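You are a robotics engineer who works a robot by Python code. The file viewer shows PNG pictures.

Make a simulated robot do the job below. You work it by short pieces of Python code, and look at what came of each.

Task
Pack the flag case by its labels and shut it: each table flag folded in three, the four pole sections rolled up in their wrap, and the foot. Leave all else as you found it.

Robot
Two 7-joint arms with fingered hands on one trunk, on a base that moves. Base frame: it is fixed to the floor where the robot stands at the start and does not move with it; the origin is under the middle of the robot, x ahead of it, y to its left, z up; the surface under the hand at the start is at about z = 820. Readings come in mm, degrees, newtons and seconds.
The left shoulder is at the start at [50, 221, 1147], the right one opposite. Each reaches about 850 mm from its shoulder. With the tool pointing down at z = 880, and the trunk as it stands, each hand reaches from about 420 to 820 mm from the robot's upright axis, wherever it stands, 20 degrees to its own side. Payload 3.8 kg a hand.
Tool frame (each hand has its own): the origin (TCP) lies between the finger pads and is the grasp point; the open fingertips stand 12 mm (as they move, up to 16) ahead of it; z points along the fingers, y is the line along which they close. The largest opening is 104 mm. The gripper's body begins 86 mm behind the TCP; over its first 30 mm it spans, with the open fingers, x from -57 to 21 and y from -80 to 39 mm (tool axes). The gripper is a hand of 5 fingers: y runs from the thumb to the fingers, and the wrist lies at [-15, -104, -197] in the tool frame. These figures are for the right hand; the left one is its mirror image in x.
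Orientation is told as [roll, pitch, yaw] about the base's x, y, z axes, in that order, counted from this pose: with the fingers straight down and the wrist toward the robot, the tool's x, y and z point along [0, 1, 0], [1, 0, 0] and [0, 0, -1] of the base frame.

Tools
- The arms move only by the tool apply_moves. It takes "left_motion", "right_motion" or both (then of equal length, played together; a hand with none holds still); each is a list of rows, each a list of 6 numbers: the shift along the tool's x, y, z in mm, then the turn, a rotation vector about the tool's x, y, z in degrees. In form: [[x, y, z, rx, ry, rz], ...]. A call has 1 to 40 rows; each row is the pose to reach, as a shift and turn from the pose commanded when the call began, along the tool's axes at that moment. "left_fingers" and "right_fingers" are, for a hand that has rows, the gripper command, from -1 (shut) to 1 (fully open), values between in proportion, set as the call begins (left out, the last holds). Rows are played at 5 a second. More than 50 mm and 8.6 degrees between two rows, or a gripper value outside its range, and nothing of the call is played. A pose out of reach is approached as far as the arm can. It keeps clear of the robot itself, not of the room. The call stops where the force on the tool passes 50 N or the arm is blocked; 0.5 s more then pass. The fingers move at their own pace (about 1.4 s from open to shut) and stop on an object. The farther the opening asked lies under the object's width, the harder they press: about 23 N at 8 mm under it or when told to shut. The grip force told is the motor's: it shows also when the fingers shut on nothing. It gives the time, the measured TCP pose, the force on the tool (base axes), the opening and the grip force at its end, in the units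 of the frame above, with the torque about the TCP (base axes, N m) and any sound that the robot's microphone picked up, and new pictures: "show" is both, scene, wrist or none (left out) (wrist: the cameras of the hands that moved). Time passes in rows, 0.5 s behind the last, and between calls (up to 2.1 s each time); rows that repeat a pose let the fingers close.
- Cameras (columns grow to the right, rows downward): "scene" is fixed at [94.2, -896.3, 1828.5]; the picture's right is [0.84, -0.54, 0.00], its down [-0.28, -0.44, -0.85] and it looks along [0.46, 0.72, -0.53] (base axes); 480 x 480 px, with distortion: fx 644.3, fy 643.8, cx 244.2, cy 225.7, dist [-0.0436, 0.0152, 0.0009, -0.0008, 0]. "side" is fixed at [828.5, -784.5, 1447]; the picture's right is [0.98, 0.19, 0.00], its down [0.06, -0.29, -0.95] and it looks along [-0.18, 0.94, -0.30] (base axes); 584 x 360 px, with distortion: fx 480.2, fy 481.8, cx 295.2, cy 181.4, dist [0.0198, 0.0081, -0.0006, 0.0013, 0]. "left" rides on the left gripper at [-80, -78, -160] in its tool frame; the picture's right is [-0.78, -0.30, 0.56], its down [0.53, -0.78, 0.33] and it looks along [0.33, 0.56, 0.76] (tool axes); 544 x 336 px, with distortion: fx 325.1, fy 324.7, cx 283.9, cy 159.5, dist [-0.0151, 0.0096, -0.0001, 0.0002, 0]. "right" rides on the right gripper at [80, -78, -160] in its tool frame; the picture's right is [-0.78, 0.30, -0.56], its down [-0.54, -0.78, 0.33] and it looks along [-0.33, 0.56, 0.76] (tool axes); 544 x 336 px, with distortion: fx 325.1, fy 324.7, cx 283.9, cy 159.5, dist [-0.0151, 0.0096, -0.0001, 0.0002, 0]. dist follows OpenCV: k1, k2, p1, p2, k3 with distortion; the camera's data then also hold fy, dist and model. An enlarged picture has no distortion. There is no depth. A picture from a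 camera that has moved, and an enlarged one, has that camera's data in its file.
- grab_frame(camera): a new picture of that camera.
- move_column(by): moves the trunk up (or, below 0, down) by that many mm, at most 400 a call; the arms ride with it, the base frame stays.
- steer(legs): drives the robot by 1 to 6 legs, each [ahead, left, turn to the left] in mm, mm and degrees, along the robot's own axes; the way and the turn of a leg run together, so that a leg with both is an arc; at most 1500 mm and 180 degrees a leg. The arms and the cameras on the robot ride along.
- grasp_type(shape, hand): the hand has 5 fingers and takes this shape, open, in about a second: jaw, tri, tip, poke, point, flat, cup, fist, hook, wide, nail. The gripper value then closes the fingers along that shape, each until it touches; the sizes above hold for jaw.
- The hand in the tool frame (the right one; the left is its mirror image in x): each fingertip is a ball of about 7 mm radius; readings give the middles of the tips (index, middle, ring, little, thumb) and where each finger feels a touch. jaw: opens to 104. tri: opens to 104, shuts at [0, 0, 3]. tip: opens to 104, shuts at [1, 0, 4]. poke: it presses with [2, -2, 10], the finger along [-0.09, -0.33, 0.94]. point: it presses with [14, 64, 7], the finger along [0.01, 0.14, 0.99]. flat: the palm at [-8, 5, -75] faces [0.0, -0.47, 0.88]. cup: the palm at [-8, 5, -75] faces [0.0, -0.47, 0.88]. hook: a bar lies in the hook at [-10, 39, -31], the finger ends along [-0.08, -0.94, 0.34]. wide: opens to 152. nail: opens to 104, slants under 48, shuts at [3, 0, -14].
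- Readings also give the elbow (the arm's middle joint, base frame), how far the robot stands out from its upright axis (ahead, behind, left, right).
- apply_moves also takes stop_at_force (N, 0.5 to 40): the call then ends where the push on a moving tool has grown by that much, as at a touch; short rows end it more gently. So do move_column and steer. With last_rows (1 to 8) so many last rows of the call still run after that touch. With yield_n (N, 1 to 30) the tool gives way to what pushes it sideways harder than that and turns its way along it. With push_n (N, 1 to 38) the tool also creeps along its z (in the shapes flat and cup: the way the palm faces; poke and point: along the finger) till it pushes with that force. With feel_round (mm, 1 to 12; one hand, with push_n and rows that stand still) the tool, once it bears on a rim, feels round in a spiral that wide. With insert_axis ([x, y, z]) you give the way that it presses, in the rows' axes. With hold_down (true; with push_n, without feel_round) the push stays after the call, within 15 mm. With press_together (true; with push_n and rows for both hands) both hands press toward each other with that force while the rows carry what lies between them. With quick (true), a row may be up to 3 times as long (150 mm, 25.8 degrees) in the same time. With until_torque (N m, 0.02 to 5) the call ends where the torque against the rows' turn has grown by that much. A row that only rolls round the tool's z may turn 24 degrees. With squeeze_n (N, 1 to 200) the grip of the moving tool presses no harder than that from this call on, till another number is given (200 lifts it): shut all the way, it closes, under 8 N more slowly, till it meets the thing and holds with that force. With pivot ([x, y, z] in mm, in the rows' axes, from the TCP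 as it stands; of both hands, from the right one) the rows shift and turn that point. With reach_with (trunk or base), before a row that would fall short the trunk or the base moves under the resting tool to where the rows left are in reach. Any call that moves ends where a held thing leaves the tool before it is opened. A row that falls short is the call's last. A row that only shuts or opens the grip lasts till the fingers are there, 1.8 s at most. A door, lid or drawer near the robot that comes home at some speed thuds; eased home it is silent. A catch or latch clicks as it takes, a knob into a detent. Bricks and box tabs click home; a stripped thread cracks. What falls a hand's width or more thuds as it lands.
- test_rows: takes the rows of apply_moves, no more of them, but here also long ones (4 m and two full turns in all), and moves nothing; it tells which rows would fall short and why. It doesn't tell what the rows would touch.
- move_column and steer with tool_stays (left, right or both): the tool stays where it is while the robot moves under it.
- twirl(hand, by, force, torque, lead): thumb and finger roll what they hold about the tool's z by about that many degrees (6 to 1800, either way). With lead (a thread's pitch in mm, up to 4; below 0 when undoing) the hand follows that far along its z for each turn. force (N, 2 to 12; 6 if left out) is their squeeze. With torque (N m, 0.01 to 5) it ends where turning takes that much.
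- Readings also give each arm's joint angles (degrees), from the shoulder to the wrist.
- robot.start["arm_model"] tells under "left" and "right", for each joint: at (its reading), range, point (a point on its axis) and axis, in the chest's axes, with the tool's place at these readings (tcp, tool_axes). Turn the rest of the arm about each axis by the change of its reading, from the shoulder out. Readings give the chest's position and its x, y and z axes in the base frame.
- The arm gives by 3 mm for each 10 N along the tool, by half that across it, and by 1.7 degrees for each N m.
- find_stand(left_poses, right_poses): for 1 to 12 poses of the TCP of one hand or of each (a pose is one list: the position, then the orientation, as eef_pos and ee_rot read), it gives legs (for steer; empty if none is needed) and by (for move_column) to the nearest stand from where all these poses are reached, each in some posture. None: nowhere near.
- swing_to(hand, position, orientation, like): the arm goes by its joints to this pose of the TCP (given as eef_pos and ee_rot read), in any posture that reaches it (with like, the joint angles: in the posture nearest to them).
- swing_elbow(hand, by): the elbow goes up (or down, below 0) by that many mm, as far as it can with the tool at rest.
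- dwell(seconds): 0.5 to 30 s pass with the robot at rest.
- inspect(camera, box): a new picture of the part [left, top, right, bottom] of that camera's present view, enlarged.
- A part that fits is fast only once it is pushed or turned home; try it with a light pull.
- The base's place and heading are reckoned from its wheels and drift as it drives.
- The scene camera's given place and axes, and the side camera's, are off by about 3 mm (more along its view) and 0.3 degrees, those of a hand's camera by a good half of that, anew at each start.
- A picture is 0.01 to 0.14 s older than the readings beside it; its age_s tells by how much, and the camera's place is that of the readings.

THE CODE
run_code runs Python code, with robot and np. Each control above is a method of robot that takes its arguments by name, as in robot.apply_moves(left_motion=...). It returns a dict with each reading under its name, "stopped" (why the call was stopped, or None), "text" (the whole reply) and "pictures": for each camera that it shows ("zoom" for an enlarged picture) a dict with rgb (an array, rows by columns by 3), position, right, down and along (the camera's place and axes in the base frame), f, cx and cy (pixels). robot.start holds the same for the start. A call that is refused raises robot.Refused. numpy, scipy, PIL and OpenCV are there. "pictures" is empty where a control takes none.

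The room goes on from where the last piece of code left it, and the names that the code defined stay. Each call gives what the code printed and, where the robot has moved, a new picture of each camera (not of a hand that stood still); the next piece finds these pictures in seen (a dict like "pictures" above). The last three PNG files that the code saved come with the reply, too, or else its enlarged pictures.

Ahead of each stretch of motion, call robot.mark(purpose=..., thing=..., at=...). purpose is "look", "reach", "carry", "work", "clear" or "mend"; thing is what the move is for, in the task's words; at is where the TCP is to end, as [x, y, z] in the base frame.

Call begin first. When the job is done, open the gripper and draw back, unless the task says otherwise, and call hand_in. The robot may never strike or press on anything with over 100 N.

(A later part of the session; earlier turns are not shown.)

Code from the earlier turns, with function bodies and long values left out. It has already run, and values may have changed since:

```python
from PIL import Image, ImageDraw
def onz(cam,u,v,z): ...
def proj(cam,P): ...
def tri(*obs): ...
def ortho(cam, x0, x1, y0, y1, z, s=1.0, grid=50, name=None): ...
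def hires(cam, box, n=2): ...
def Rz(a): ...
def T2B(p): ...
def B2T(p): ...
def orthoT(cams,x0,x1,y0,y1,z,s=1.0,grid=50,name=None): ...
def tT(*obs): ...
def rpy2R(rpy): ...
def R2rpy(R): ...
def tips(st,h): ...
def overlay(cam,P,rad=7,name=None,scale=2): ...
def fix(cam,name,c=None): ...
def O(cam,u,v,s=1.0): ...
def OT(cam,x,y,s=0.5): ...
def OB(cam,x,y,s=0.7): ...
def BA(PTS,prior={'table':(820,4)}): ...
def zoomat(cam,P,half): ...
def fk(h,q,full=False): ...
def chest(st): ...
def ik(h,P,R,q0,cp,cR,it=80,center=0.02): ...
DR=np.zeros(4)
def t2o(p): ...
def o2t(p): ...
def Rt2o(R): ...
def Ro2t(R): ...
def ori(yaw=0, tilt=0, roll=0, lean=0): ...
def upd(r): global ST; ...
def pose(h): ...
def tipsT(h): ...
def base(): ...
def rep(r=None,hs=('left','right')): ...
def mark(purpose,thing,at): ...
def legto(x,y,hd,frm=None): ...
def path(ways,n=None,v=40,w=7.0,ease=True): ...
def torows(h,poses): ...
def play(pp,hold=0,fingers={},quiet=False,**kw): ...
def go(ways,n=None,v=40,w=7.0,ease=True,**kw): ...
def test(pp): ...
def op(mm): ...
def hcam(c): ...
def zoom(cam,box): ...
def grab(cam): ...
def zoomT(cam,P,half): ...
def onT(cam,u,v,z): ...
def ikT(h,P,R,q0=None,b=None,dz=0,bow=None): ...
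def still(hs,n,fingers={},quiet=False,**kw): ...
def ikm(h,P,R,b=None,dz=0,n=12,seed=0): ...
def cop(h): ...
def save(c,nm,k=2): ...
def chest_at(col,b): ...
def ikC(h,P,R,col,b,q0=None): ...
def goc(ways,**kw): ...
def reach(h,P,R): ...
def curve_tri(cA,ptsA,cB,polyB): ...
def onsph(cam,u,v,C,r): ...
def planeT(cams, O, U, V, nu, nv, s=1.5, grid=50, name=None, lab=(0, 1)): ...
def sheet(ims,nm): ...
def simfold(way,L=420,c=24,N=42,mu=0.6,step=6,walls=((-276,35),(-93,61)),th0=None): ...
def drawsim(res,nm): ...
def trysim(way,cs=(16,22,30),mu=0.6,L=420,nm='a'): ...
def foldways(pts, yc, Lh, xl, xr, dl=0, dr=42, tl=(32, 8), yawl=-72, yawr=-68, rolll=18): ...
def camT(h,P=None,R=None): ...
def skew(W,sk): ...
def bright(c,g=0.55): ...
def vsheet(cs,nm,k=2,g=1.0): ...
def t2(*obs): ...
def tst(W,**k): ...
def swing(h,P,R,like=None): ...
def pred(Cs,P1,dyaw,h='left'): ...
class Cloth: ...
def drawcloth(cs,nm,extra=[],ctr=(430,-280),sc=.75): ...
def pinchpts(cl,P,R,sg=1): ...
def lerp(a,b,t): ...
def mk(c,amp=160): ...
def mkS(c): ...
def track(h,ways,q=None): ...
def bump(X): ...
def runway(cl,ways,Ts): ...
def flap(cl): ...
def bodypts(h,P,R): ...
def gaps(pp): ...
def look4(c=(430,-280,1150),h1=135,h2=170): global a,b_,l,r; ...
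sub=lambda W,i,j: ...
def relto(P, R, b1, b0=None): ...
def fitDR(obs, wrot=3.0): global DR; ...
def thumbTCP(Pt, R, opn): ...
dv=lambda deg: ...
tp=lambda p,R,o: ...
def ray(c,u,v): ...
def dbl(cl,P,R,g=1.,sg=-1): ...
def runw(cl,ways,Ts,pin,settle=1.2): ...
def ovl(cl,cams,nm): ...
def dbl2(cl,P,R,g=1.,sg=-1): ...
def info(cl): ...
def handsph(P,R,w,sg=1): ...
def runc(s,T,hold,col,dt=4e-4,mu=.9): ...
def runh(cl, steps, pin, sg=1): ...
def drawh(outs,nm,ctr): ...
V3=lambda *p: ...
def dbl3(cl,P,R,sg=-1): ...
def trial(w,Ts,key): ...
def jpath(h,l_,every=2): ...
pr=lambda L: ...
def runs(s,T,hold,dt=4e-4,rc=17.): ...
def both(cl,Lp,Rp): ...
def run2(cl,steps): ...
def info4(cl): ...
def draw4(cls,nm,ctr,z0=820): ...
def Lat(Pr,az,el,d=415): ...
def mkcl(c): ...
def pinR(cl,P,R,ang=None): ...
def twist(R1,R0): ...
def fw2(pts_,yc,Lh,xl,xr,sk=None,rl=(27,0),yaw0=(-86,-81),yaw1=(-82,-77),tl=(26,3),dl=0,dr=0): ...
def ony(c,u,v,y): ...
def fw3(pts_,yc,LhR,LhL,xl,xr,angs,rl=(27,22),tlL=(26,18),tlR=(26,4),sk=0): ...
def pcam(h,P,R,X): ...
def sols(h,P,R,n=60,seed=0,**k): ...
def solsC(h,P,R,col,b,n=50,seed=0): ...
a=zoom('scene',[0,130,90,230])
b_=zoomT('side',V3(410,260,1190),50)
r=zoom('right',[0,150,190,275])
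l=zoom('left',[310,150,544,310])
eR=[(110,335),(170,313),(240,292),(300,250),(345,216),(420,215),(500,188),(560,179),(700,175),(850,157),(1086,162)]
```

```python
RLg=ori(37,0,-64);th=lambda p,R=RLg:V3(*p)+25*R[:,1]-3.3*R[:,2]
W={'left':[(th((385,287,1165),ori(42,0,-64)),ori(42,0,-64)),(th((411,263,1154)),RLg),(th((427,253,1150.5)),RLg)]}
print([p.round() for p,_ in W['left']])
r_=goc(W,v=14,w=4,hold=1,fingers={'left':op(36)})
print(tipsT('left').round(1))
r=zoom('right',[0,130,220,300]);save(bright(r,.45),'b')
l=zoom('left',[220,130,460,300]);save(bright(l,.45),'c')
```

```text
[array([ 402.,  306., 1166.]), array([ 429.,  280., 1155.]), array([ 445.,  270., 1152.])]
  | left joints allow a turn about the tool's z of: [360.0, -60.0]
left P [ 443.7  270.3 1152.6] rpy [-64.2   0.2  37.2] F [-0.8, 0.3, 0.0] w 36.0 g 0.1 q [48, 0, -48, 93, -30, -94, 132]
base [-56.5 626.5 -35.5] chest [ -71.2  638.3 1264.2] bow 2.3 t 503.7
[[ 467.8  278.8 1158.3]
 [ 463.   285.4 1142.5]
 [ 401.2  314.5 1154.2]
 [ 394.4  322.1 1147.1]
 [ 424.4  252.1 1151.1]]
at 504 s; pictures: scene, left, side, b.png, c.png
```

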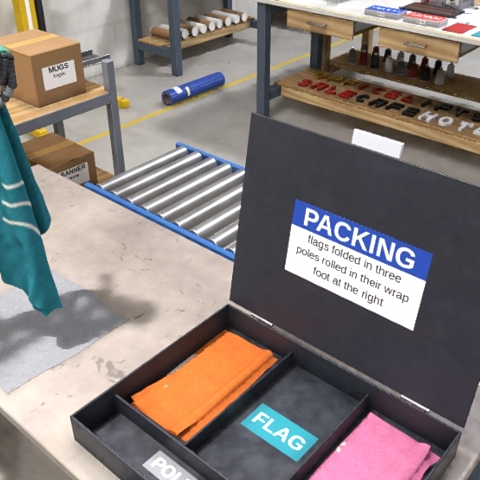

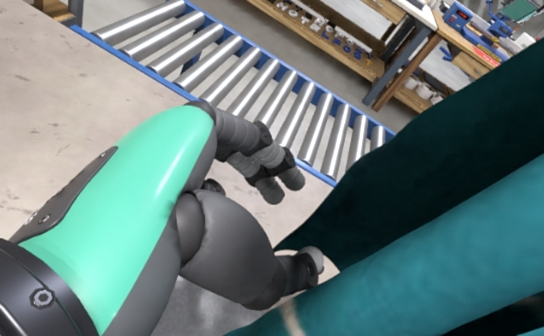

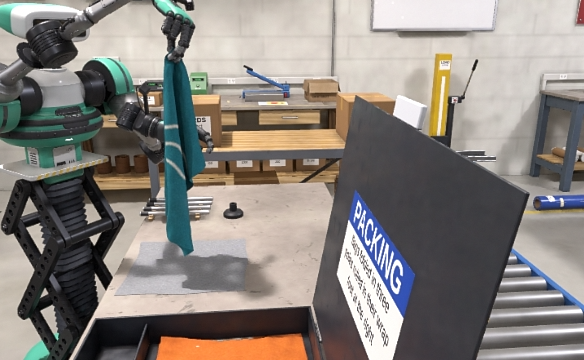

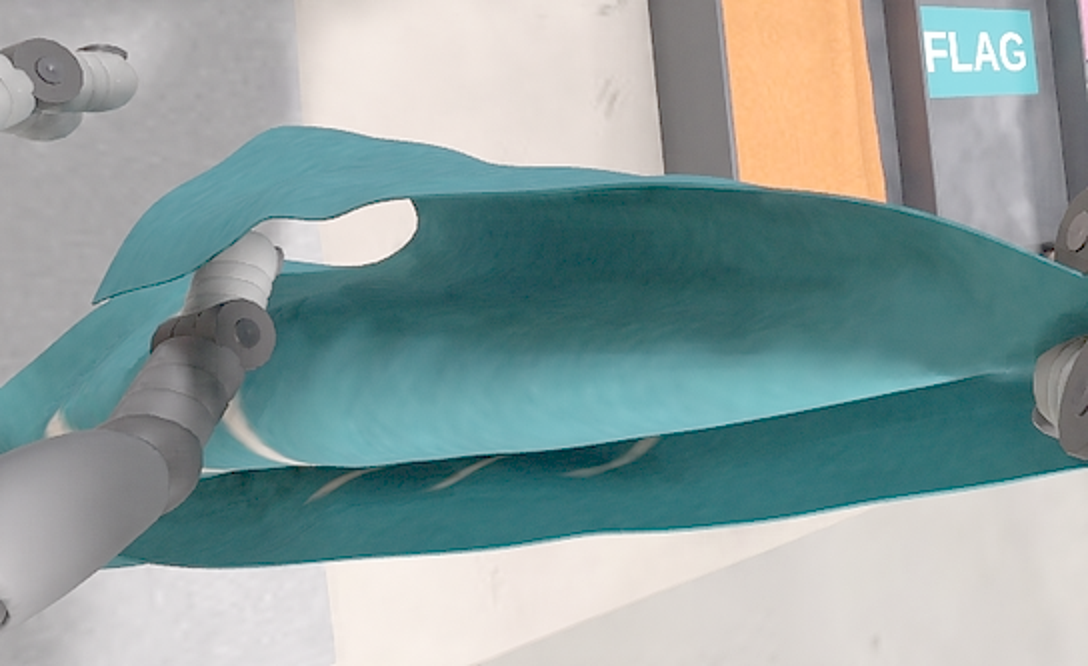

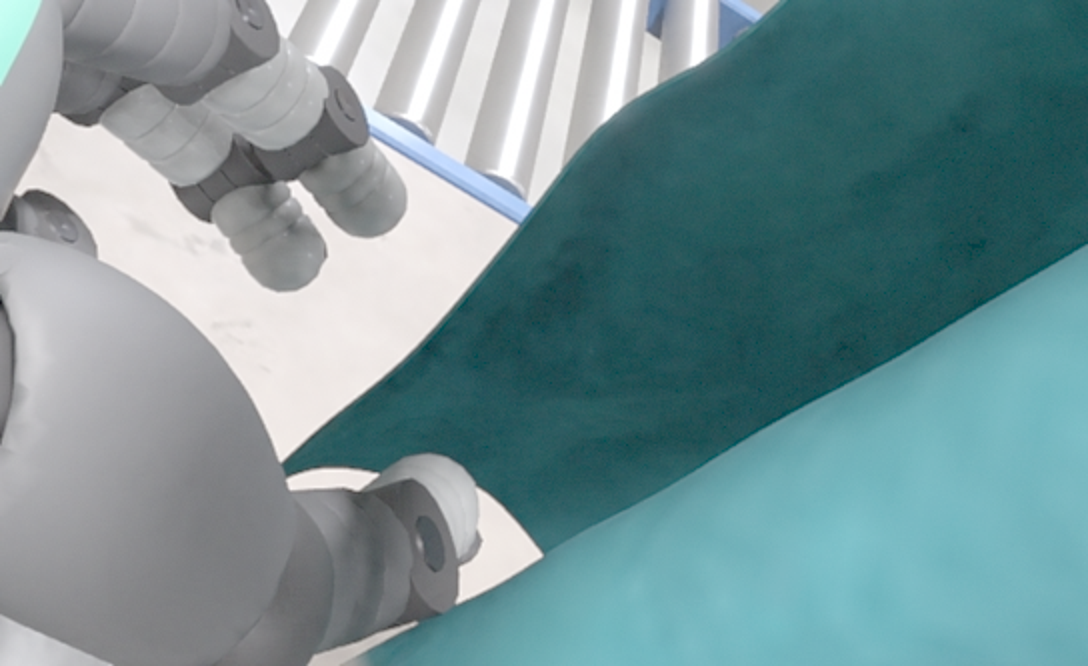

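```python
eR=[(93,303),(150,287),(190,272),(225,250),(260,220),(330,218),(400,198),(560,192),(700,183)]
for p,e in curve_tri(l,[(290,458),(340,412),(400,365),(460,300),(520,228),(600,130),(700,65)],r,eR): print('short',p,round(e,1))
for p,e in curve_tri(l,[(290,474),(330,466),(378,471),(480,487),(515,520),(543,552)],r,[(93,303),(110,262),(135,222),(170,188),(220,160),(270,128),(300,125)]): print('long',p,round(e,1))
print(onT(r,93/2,303/2,1134.7).round(1))
```

```text
short [ 421.  272. 1153.] 0.1
short [ 422.  271. 1165.] 0.0
short [ 425.  269. 1176.] 0.0
short [ 427.  268. 1188.] 0.0
short [ 431.  268. 1200.] 0.0
short [ 433.  269. 1217.] 0.0
short [ 432.  266. 1231.] 0.1
long [ 438.  264. 1126.] 0.0
long [ 444.  258. 1125.] 0.0
long [ 449.  249. 1124.] 0.0
long [ 460.  229. 1121.] 0.0
long [ 460.  221. 1117.] 2.2
long [ 460.  217. 1114.] 5.6
[ 418.6  276.6 1134.7]
at 504 s; pictures: none, as the robot has not moved
```

```python
r_=go({'left':[(V3(437.5,259.5,1151),RLg)]},n=4,ease=False,hold=3,fingers={'left':-1},squeeze_n=12)
r=zoom('right',[0,130,220,300]);save(bright(r,.45),'b')
l=zoom('left',[220,130,460,300]);save(bright(l,.45),'c')
b_=zoomT('side',V3(420,250,1170),45);save(bright(b_,.6),'a')
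```

```text
| left_mean force: [-0.04, -0.24, 0.03]
  | right_mean force: [0.04, 0.0, -0.38]
  | left joints allow a turn about the tool's z of: [360.0, -60.0]
left P [ 438.1  259.8 1151.5] rpy [-64.2   0.1  36.6] F [-0.2, 0.3, -1.1] w 0.0 g 4.6 q [50, -1, -50, 91, -29, -94, 134]
base [-56.5 626.5 -35.5] chest [ -71.3  638.4 1264.5] bow 2.3 t 505.6
at 506 s; pictures: scene, left, side, b.png, c.png, a.png
```

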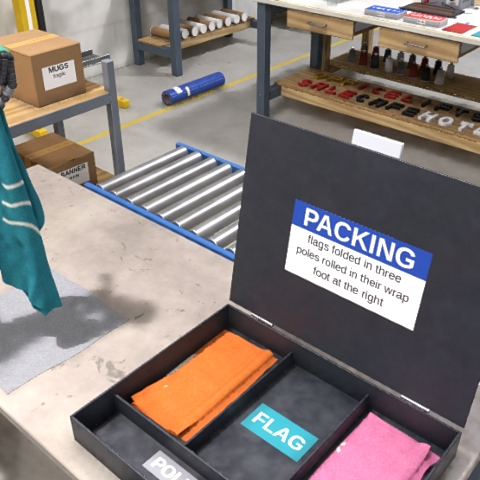

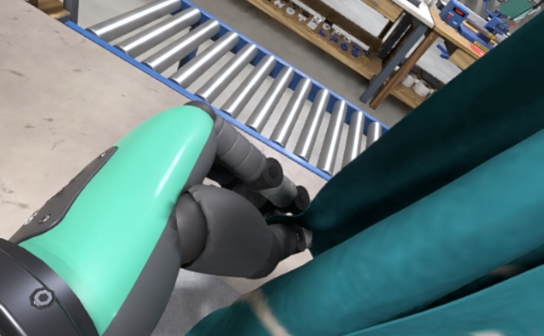

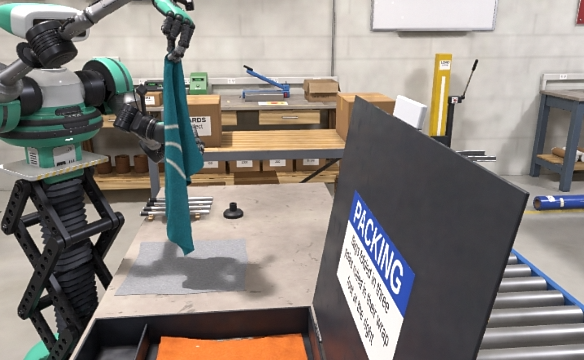

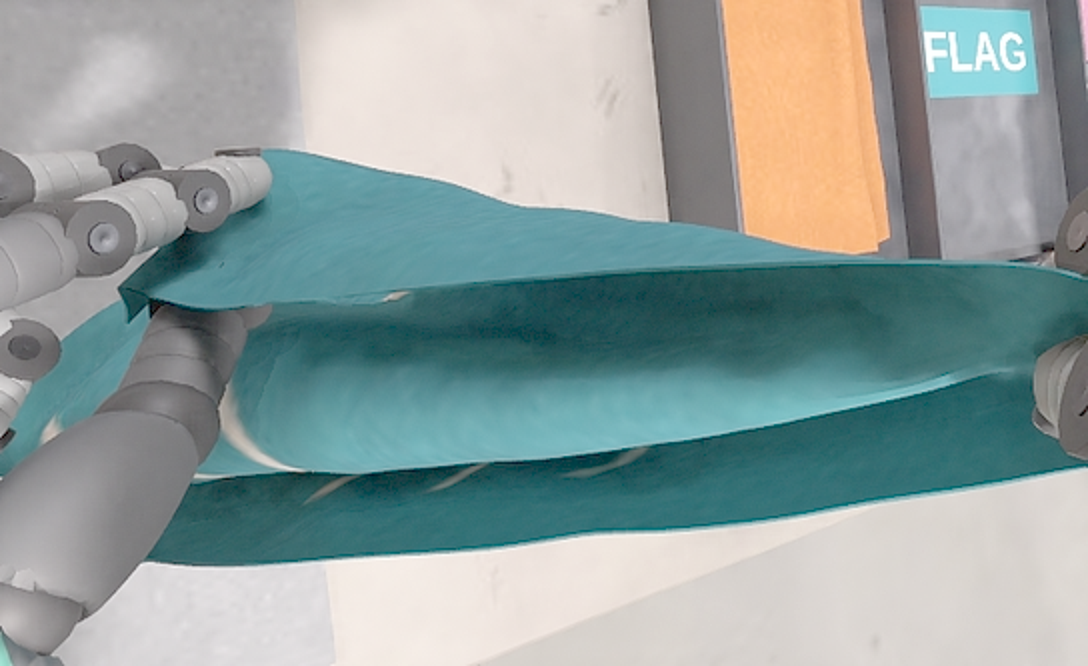

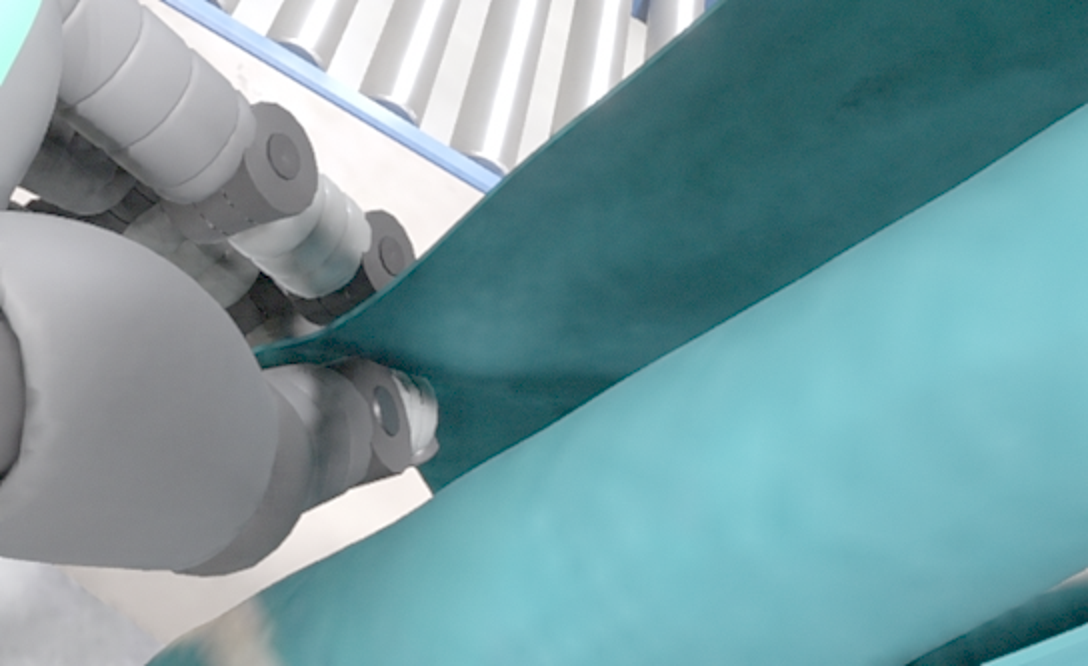

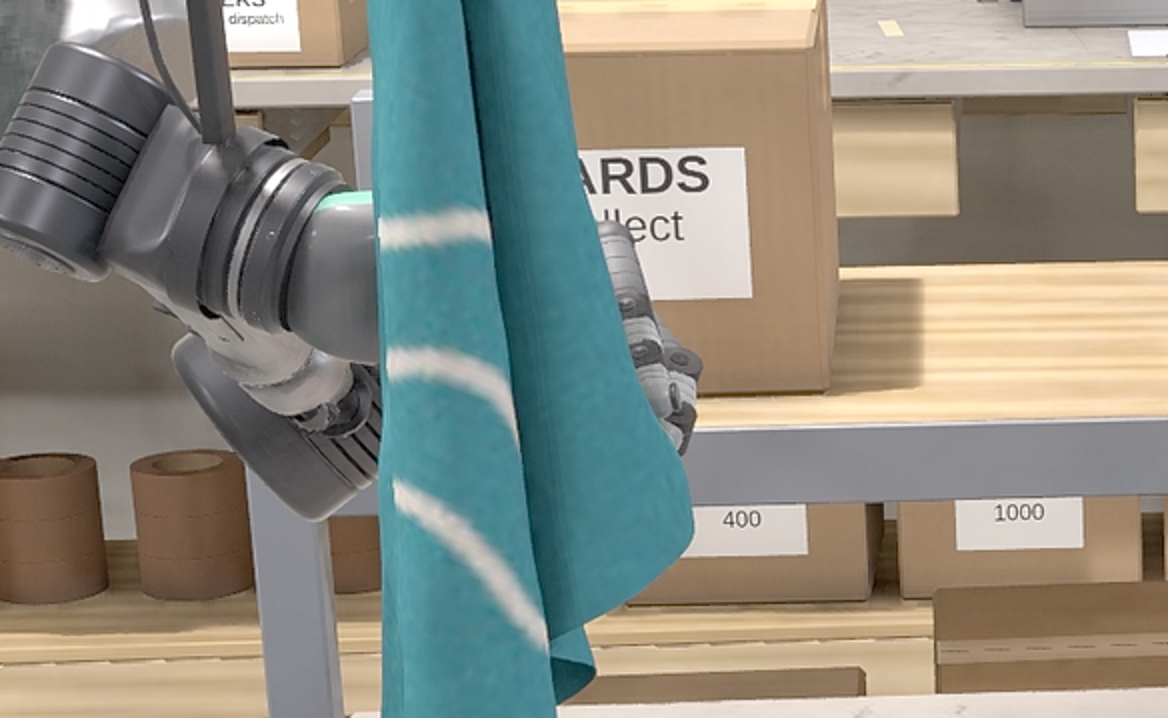

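```python
yc=-374;bF=(-73,yc+218,-35)
PLf,RLf=relto((600,yc-60,1358),ori(-86,26,26),bF);PRf,RRf=relto((380,yc-60,1358),ori(-81,26,20),bF);print(PLf,PRf)
PRs=[V3(392,245,1384),V3(390,280,1374),V3(391,318,1364),PRf]
RRs=[ori(-46,4,-16),ori(-58,12,-3),ori(-72,21,11),RRf]
PLs=[Lat(PRs[0],44,-60,228),Lat(PRs[1],34,-38,221),Lat(PRs[2],16,-15,219),PLf]
RLs=[ori(14,5,-48),ori(-22,12,-22),ori(-60,20,6),RLf]
Wsp={'left':list(zip(PLs,RLs)),'right':list(zip(PRs,RRs))}
print(tst(Wsp,v=25,w=7));pp=path(Wsp,v=25,w=7);print(len(pp['left']),[round(np.linalg.norm(p[0]-q[0])) for p,q in zip(pp['left'],pp['right'])]);print(gaps(pp));print(track('left',Wsp['left']),track('right',Wsp['right']))
```

```text
[ 613.9  342.2 1358. ] [ 394.   344.3 1358. ]
every row is in reach
22 [242, 238, 234, 231, 228, 226, 225, 225, 224, 223, 221, 219, 217, 217, 217, 218, 219, 219, 218, 218, 219, 220]
[113, 105, 98, 92, 88, 87, 88, 89, 84, 76, 68, 64, 60, 56, 53, 50, 48, 47, 48, 51, 55, 57]
([96, 29, -53, 60, 74, -57, -28], 0, array([ 376.,  741., 1298.])) ([135, 4, -101, 82, 68, -101, 116], 0, array([  17.,  317., 1458.]))
at 508 s; pictures: scene, side
```

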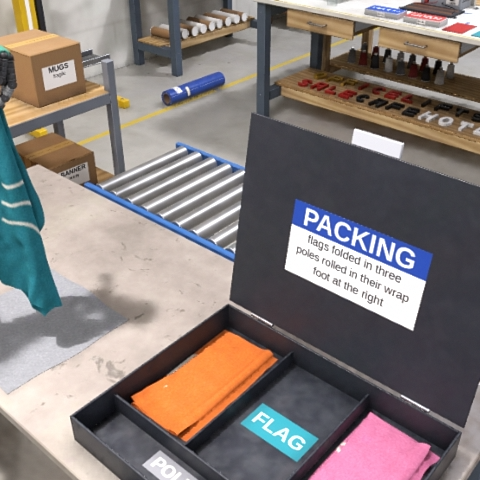

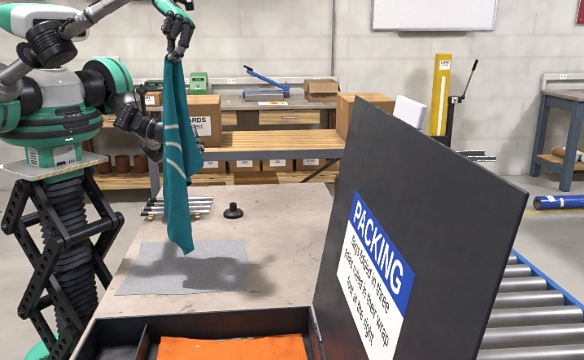

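```python
PLs=[Lat(PRs[0],44,-60,232),Lat(PRs[1],34,-38,228),Lat(PRs[2],16,-15,228),PLf+[10,0,0]]
Wsp={'left':list(zip(PLs,RLs)),'right':list(zip(PRs,RRs))}
mark('work','teal flag',PLs[-1])
r_=goc(Wsp,v=25,w=7,hold=2)
look4((505,343,1150),130,135)
```

```text
| left_mean force: [0.56, 0.22, 0.1]
  | right_mean force: [0.3, 0.27, -0.24]
  | left joints allow a turn about the tool's z of: [20.0, -120.0]
  | right joints allow a turn about the tool's z of: [60.0, -190.0]
left P [ 625.1  342.4 1358.7] rpy [ 26.  -25.7 -86.1] F [-0.3, 0.5, -1.1] w 0.0 g 12.2 q [90, 21, -34, 56, 60, -65, -34]
right P [ 394.1  344.1 1357.2] rpy [ 20.  -26.1 -81.2] F [0.6, 0.9, -0.8] w 0.0 g 12.2 q [128, 5, -93, 82, 59, -107, 112]
base [-56.5 626.5 -35.5] chest [ -71.3  638.4 1265. ] bow 2.3 t 512.4
at 514 s; pictures: scene, right, left, side, a.png, b.png, c.png
```

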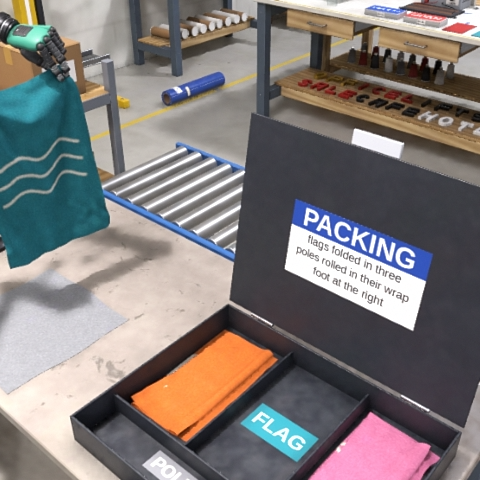

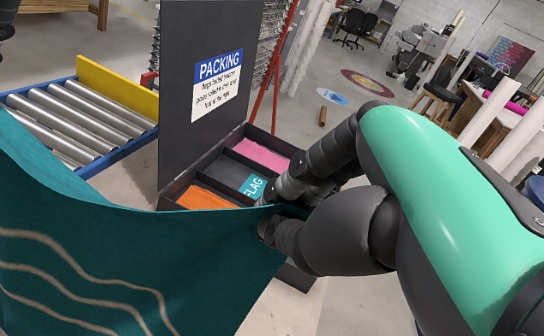

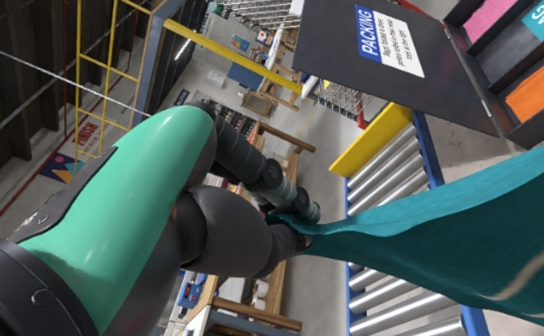

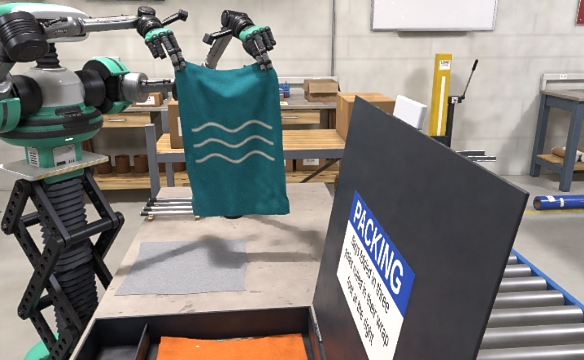

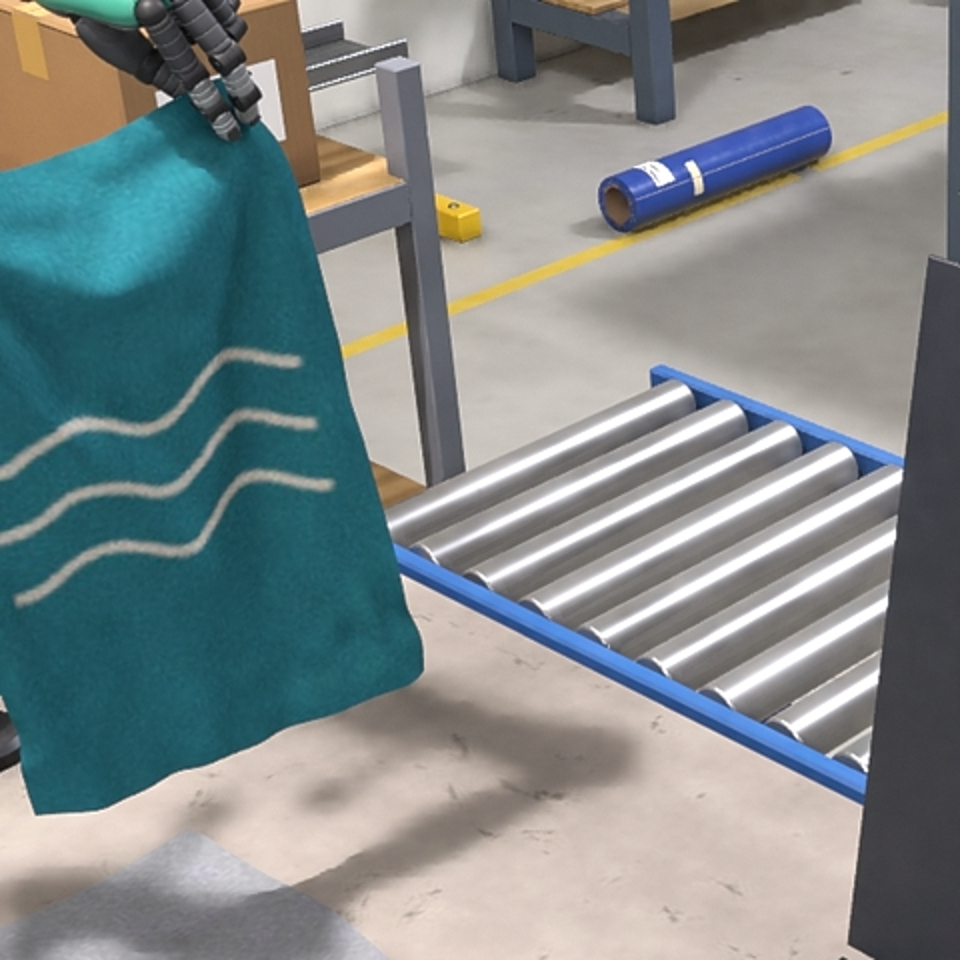

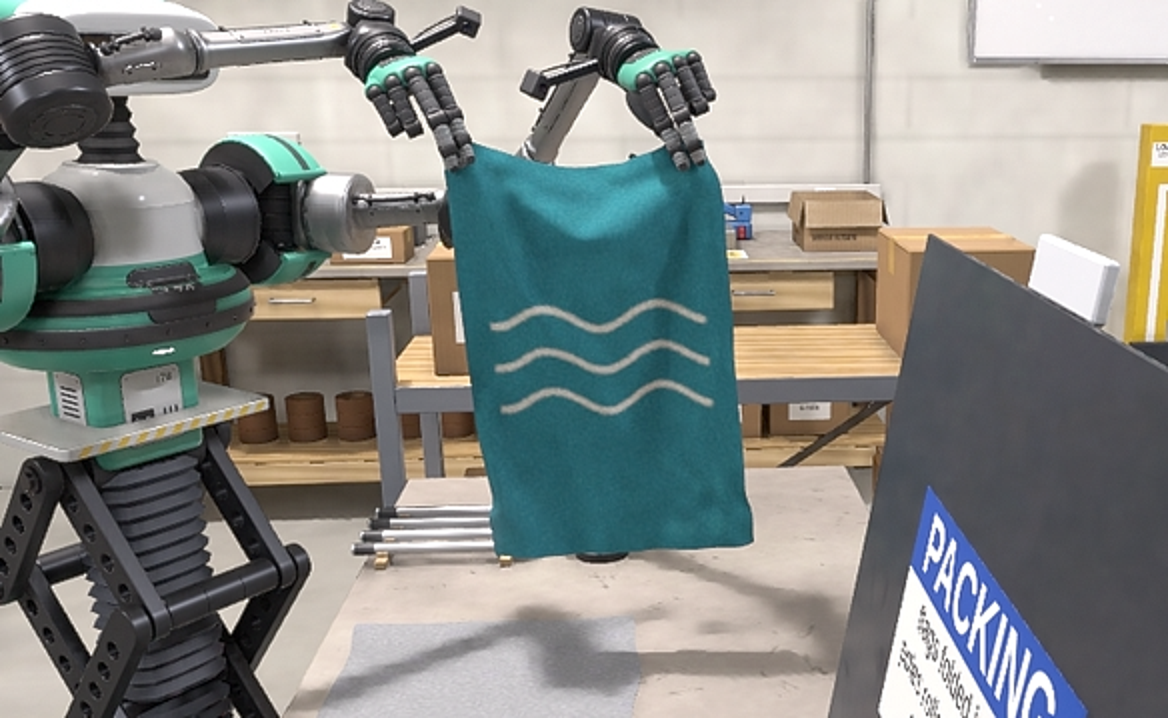

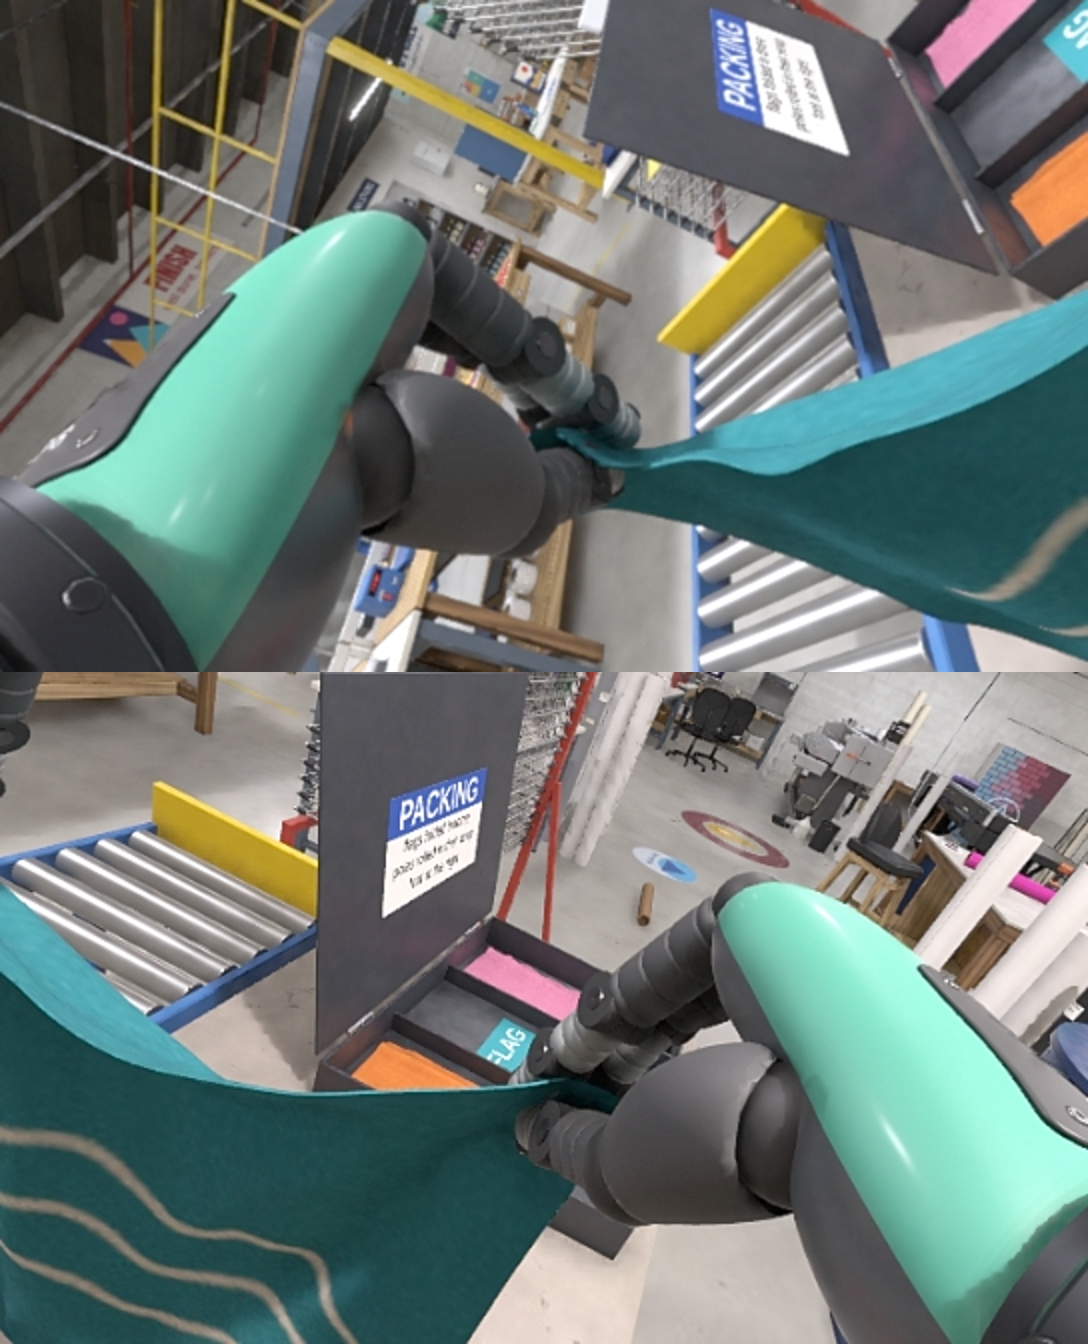

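```python
mark('carry','teal flag',(610,yc-55,1358))
r_=upd(robot.steer(legs=[legto(-71,yc+224,-35)]));rep(r_)
```

```text
left P [ 620.9 -426.4 1357.4] rpy [ 26.1 -25.7 -85.1] F [-0.3, 0.5, -0.5] w 0.0 g 12.3 q [90, 21, -34, 57, 60, -65, -34]
right P [ 391.2 -428.9 1358.2] rpy [ 20.  -25.9 -80.4] F [-0.3, -0.4, 0.0] w 0.0 g 12.2 q [128, 5, -93, 82, 59, -107, 112]
base [ -67.1 -150.2  -34.7] chest [ -79.4 -141.  1264.9] bow 2.3 t 518.5
at 519 s; pictures: scene, right, left, side
```

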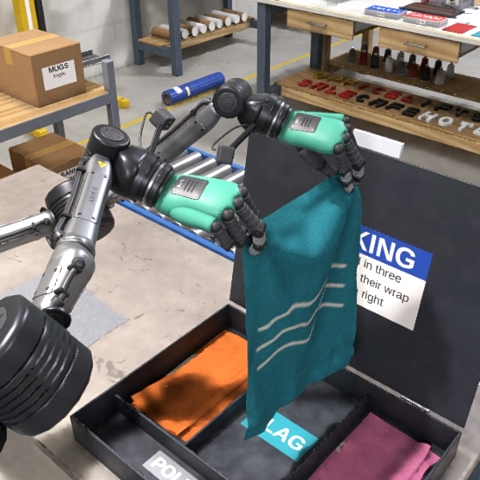

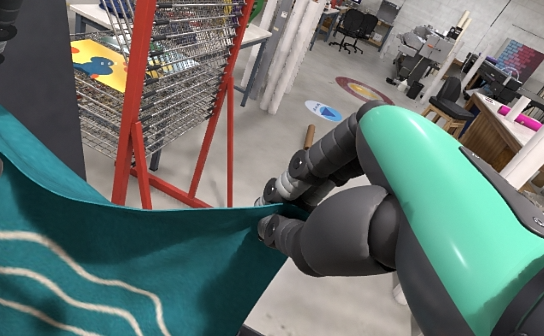

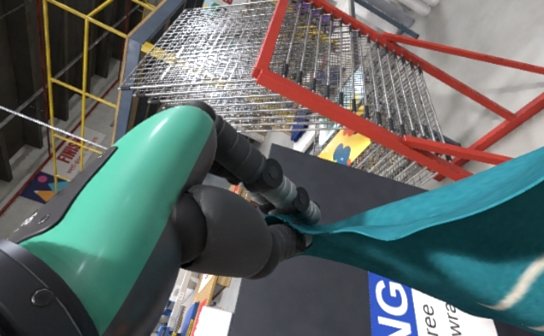

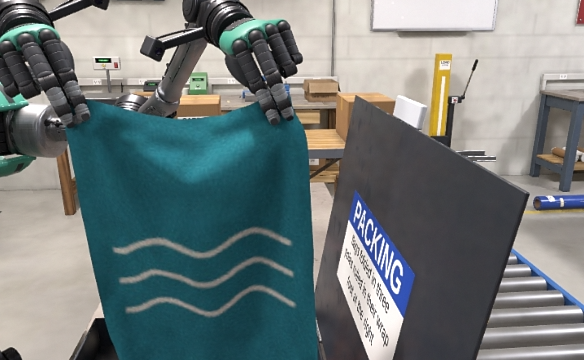

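```python
a=grab('scene');overlay(a,T2B(np.vstack([tipsT('left'),tipsT('right')])),name='a.png')
b_=grab('side');overlay(b_,T2B(np.vstack([tipsT('left'),tipsT('right')])),name='b.png')
l=grab('left'); r=grab('right'); vsheet([l,r],'c',g=.7)
```

```text
at 520 s; pictures: a.png, b.png, c.png
```

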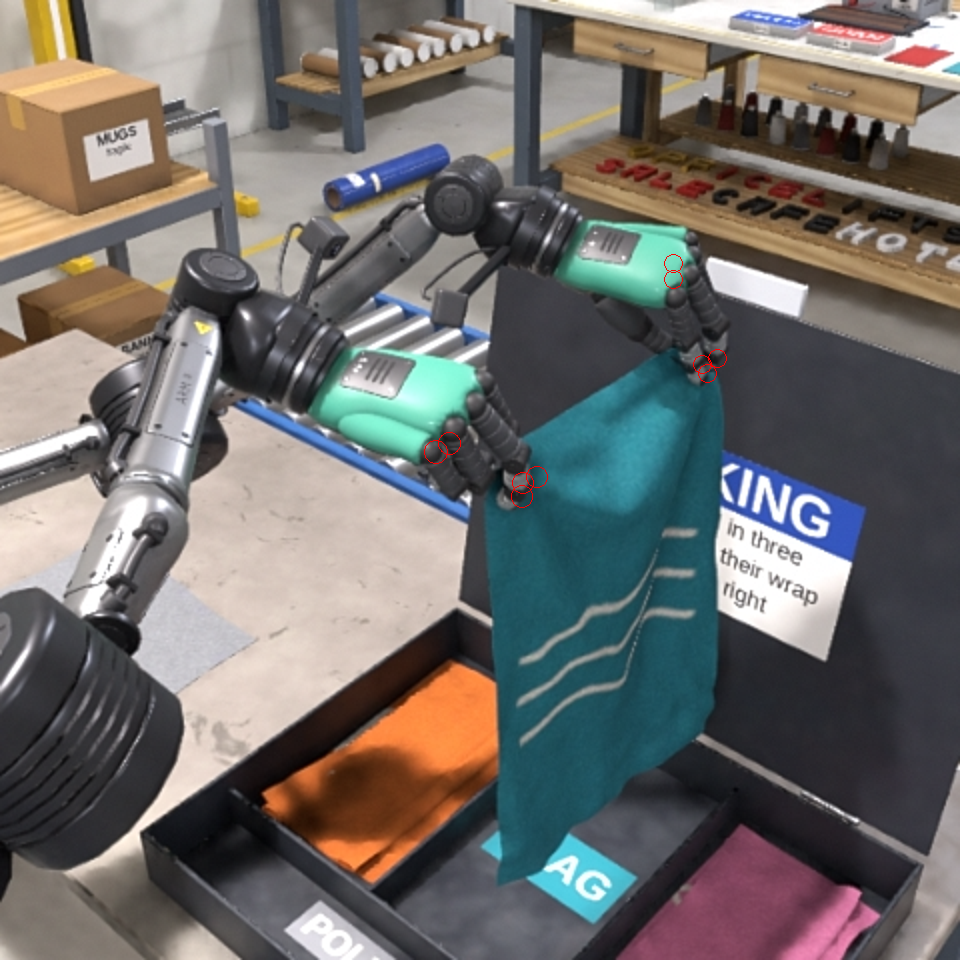

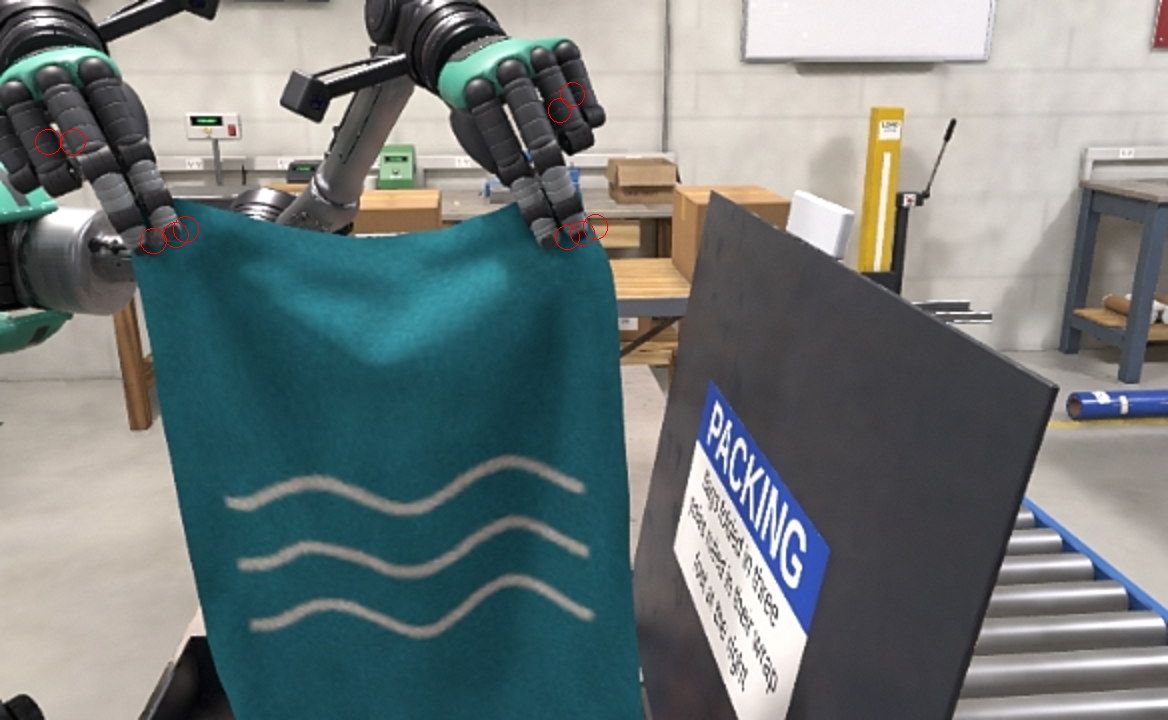

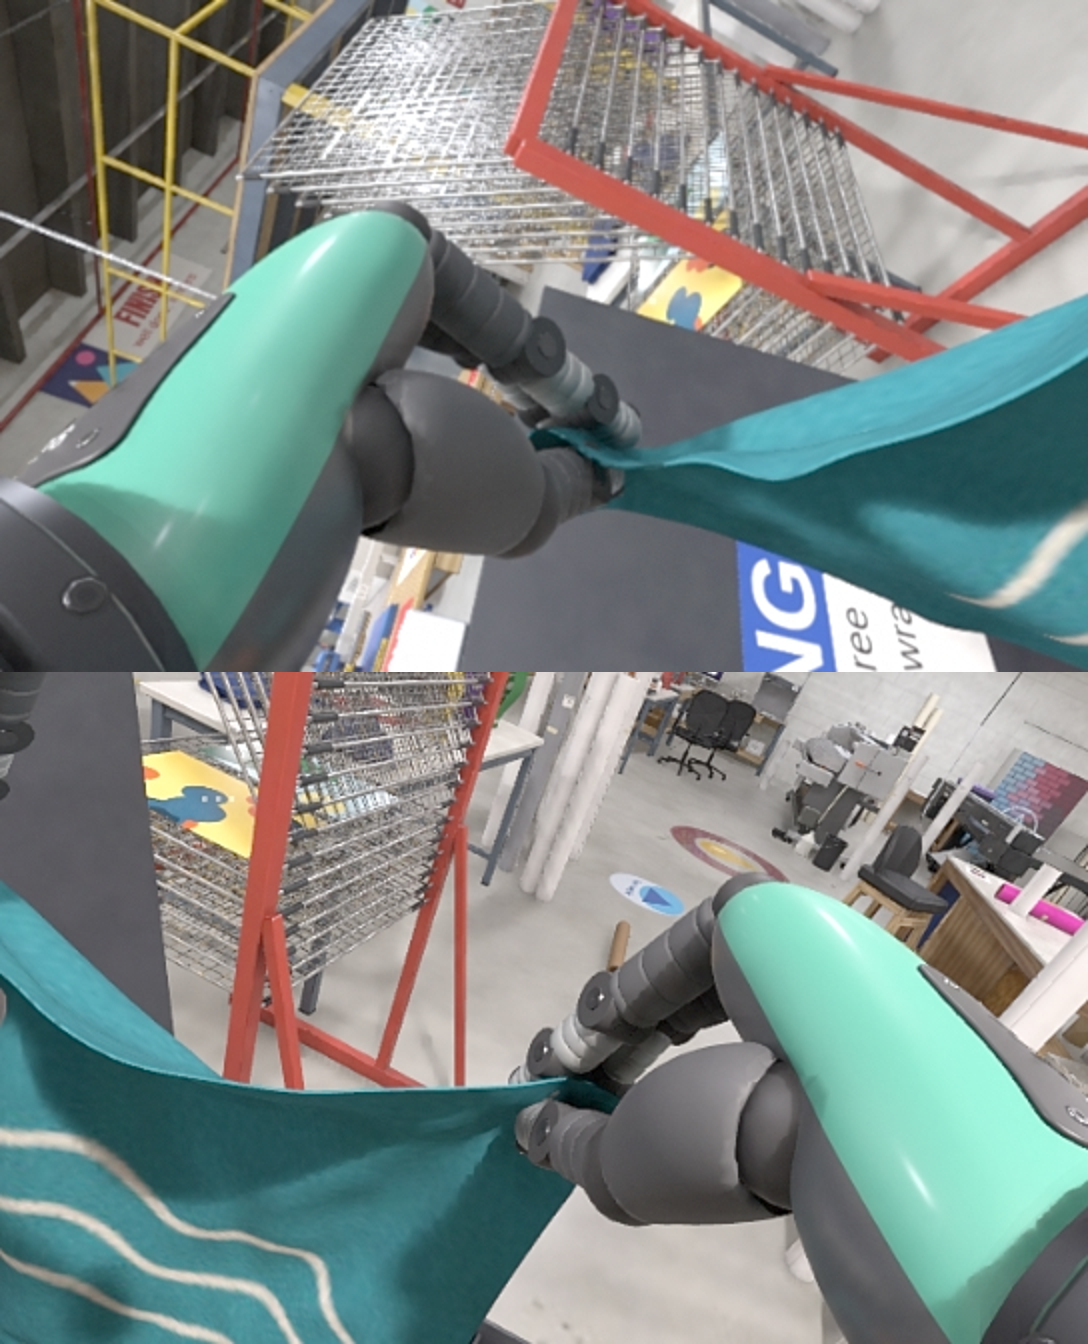

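```python
def tipsheet(name='a'):
    global ZT
    ZT={};S=Image.new('RGB',(1200,1000))
    for i,h in enumerate(('right','left')):
        for j,cam in enumerate(('scene','side')):
            c=zoomT(cam,pose(h)[0],22);ZT[h,cam]=c;I=overlay(bright(c,.7),T2B(tipsT(h)[[0,1,4]]),scale=2)
            w,hh=I.size;I=I.crop((w//2-300,hh//2-250,w//2+300,hh//2+250));S.paste(I,(600*i,500*j))
    S.save(name+'.png')
tipsheet()
```

```text
at 520 s; pictures: a.png
```

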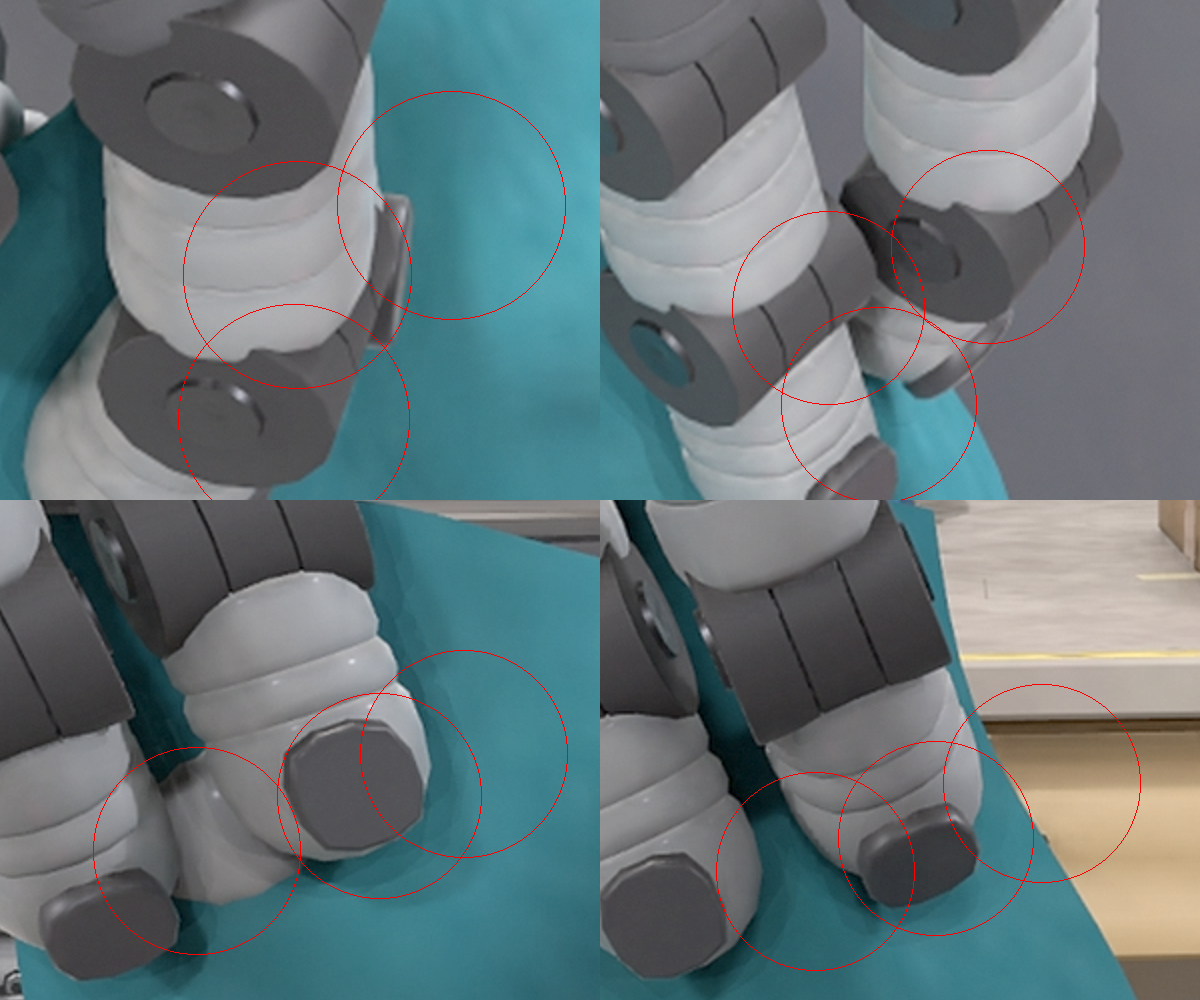

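```python
def shiftDR(dx,dy,dth=0,about=None):
    global DR
    about=V3(*(pose('left')[0][:2]),0) if about is None else V3(*about[:2],0)
    o=t2o(about);DR=DR.copy();DR[3]-=np.radians(dth)
    e=(about+[dx,dy,0])-o2t(o);DR[:2]-=(Rz(DR[3])@(T2B(e)-T2B(V3(0,0,0))))[:2]
    print('DR',DR.round(3),'base',base().round(1),'check',(o2t(o)-about).round(1))
shiftDR(-10,2.5);rep()
a=zoom('scene',[215,165,385,455]);save(bright(a,.7),'a')
b_=zoom('side',[50,60,350,240]);save(bright(b_,.7),'b')
sc=grab('scene');print(sc['rgb'].shape,a['rgb'].shape)
```

```text
DR [11.2  7.   0.   0. ] base [ -77.1 -147.7  -34.7] check [-10.    2.5   0. ]
left P [ 610.9 -423.9 1357.4] rpy [ 26.1 -25.7 -85.1] F [-0.3, 0.5, -0.5] w 0.0 g 12.3 q [90, 21, -34, 57, 60, -65, -34]
right P [ 381.2 -426.4 1358.2] rpy [ 20.  -25.9 -80.4] F [-0.3, -0.4, 0.0] w 0.0 g 12.2 q [128, 5, -93, 82, 59, -107, 112]
base [ -77.1 -147.7  -34.7] chest [ -89.4 -138.5 1264.9] bow 2.3 t 518.5
(480, 480, 3) (480, 480, 3)
at 520 s; pictures: a.png, b.png
```

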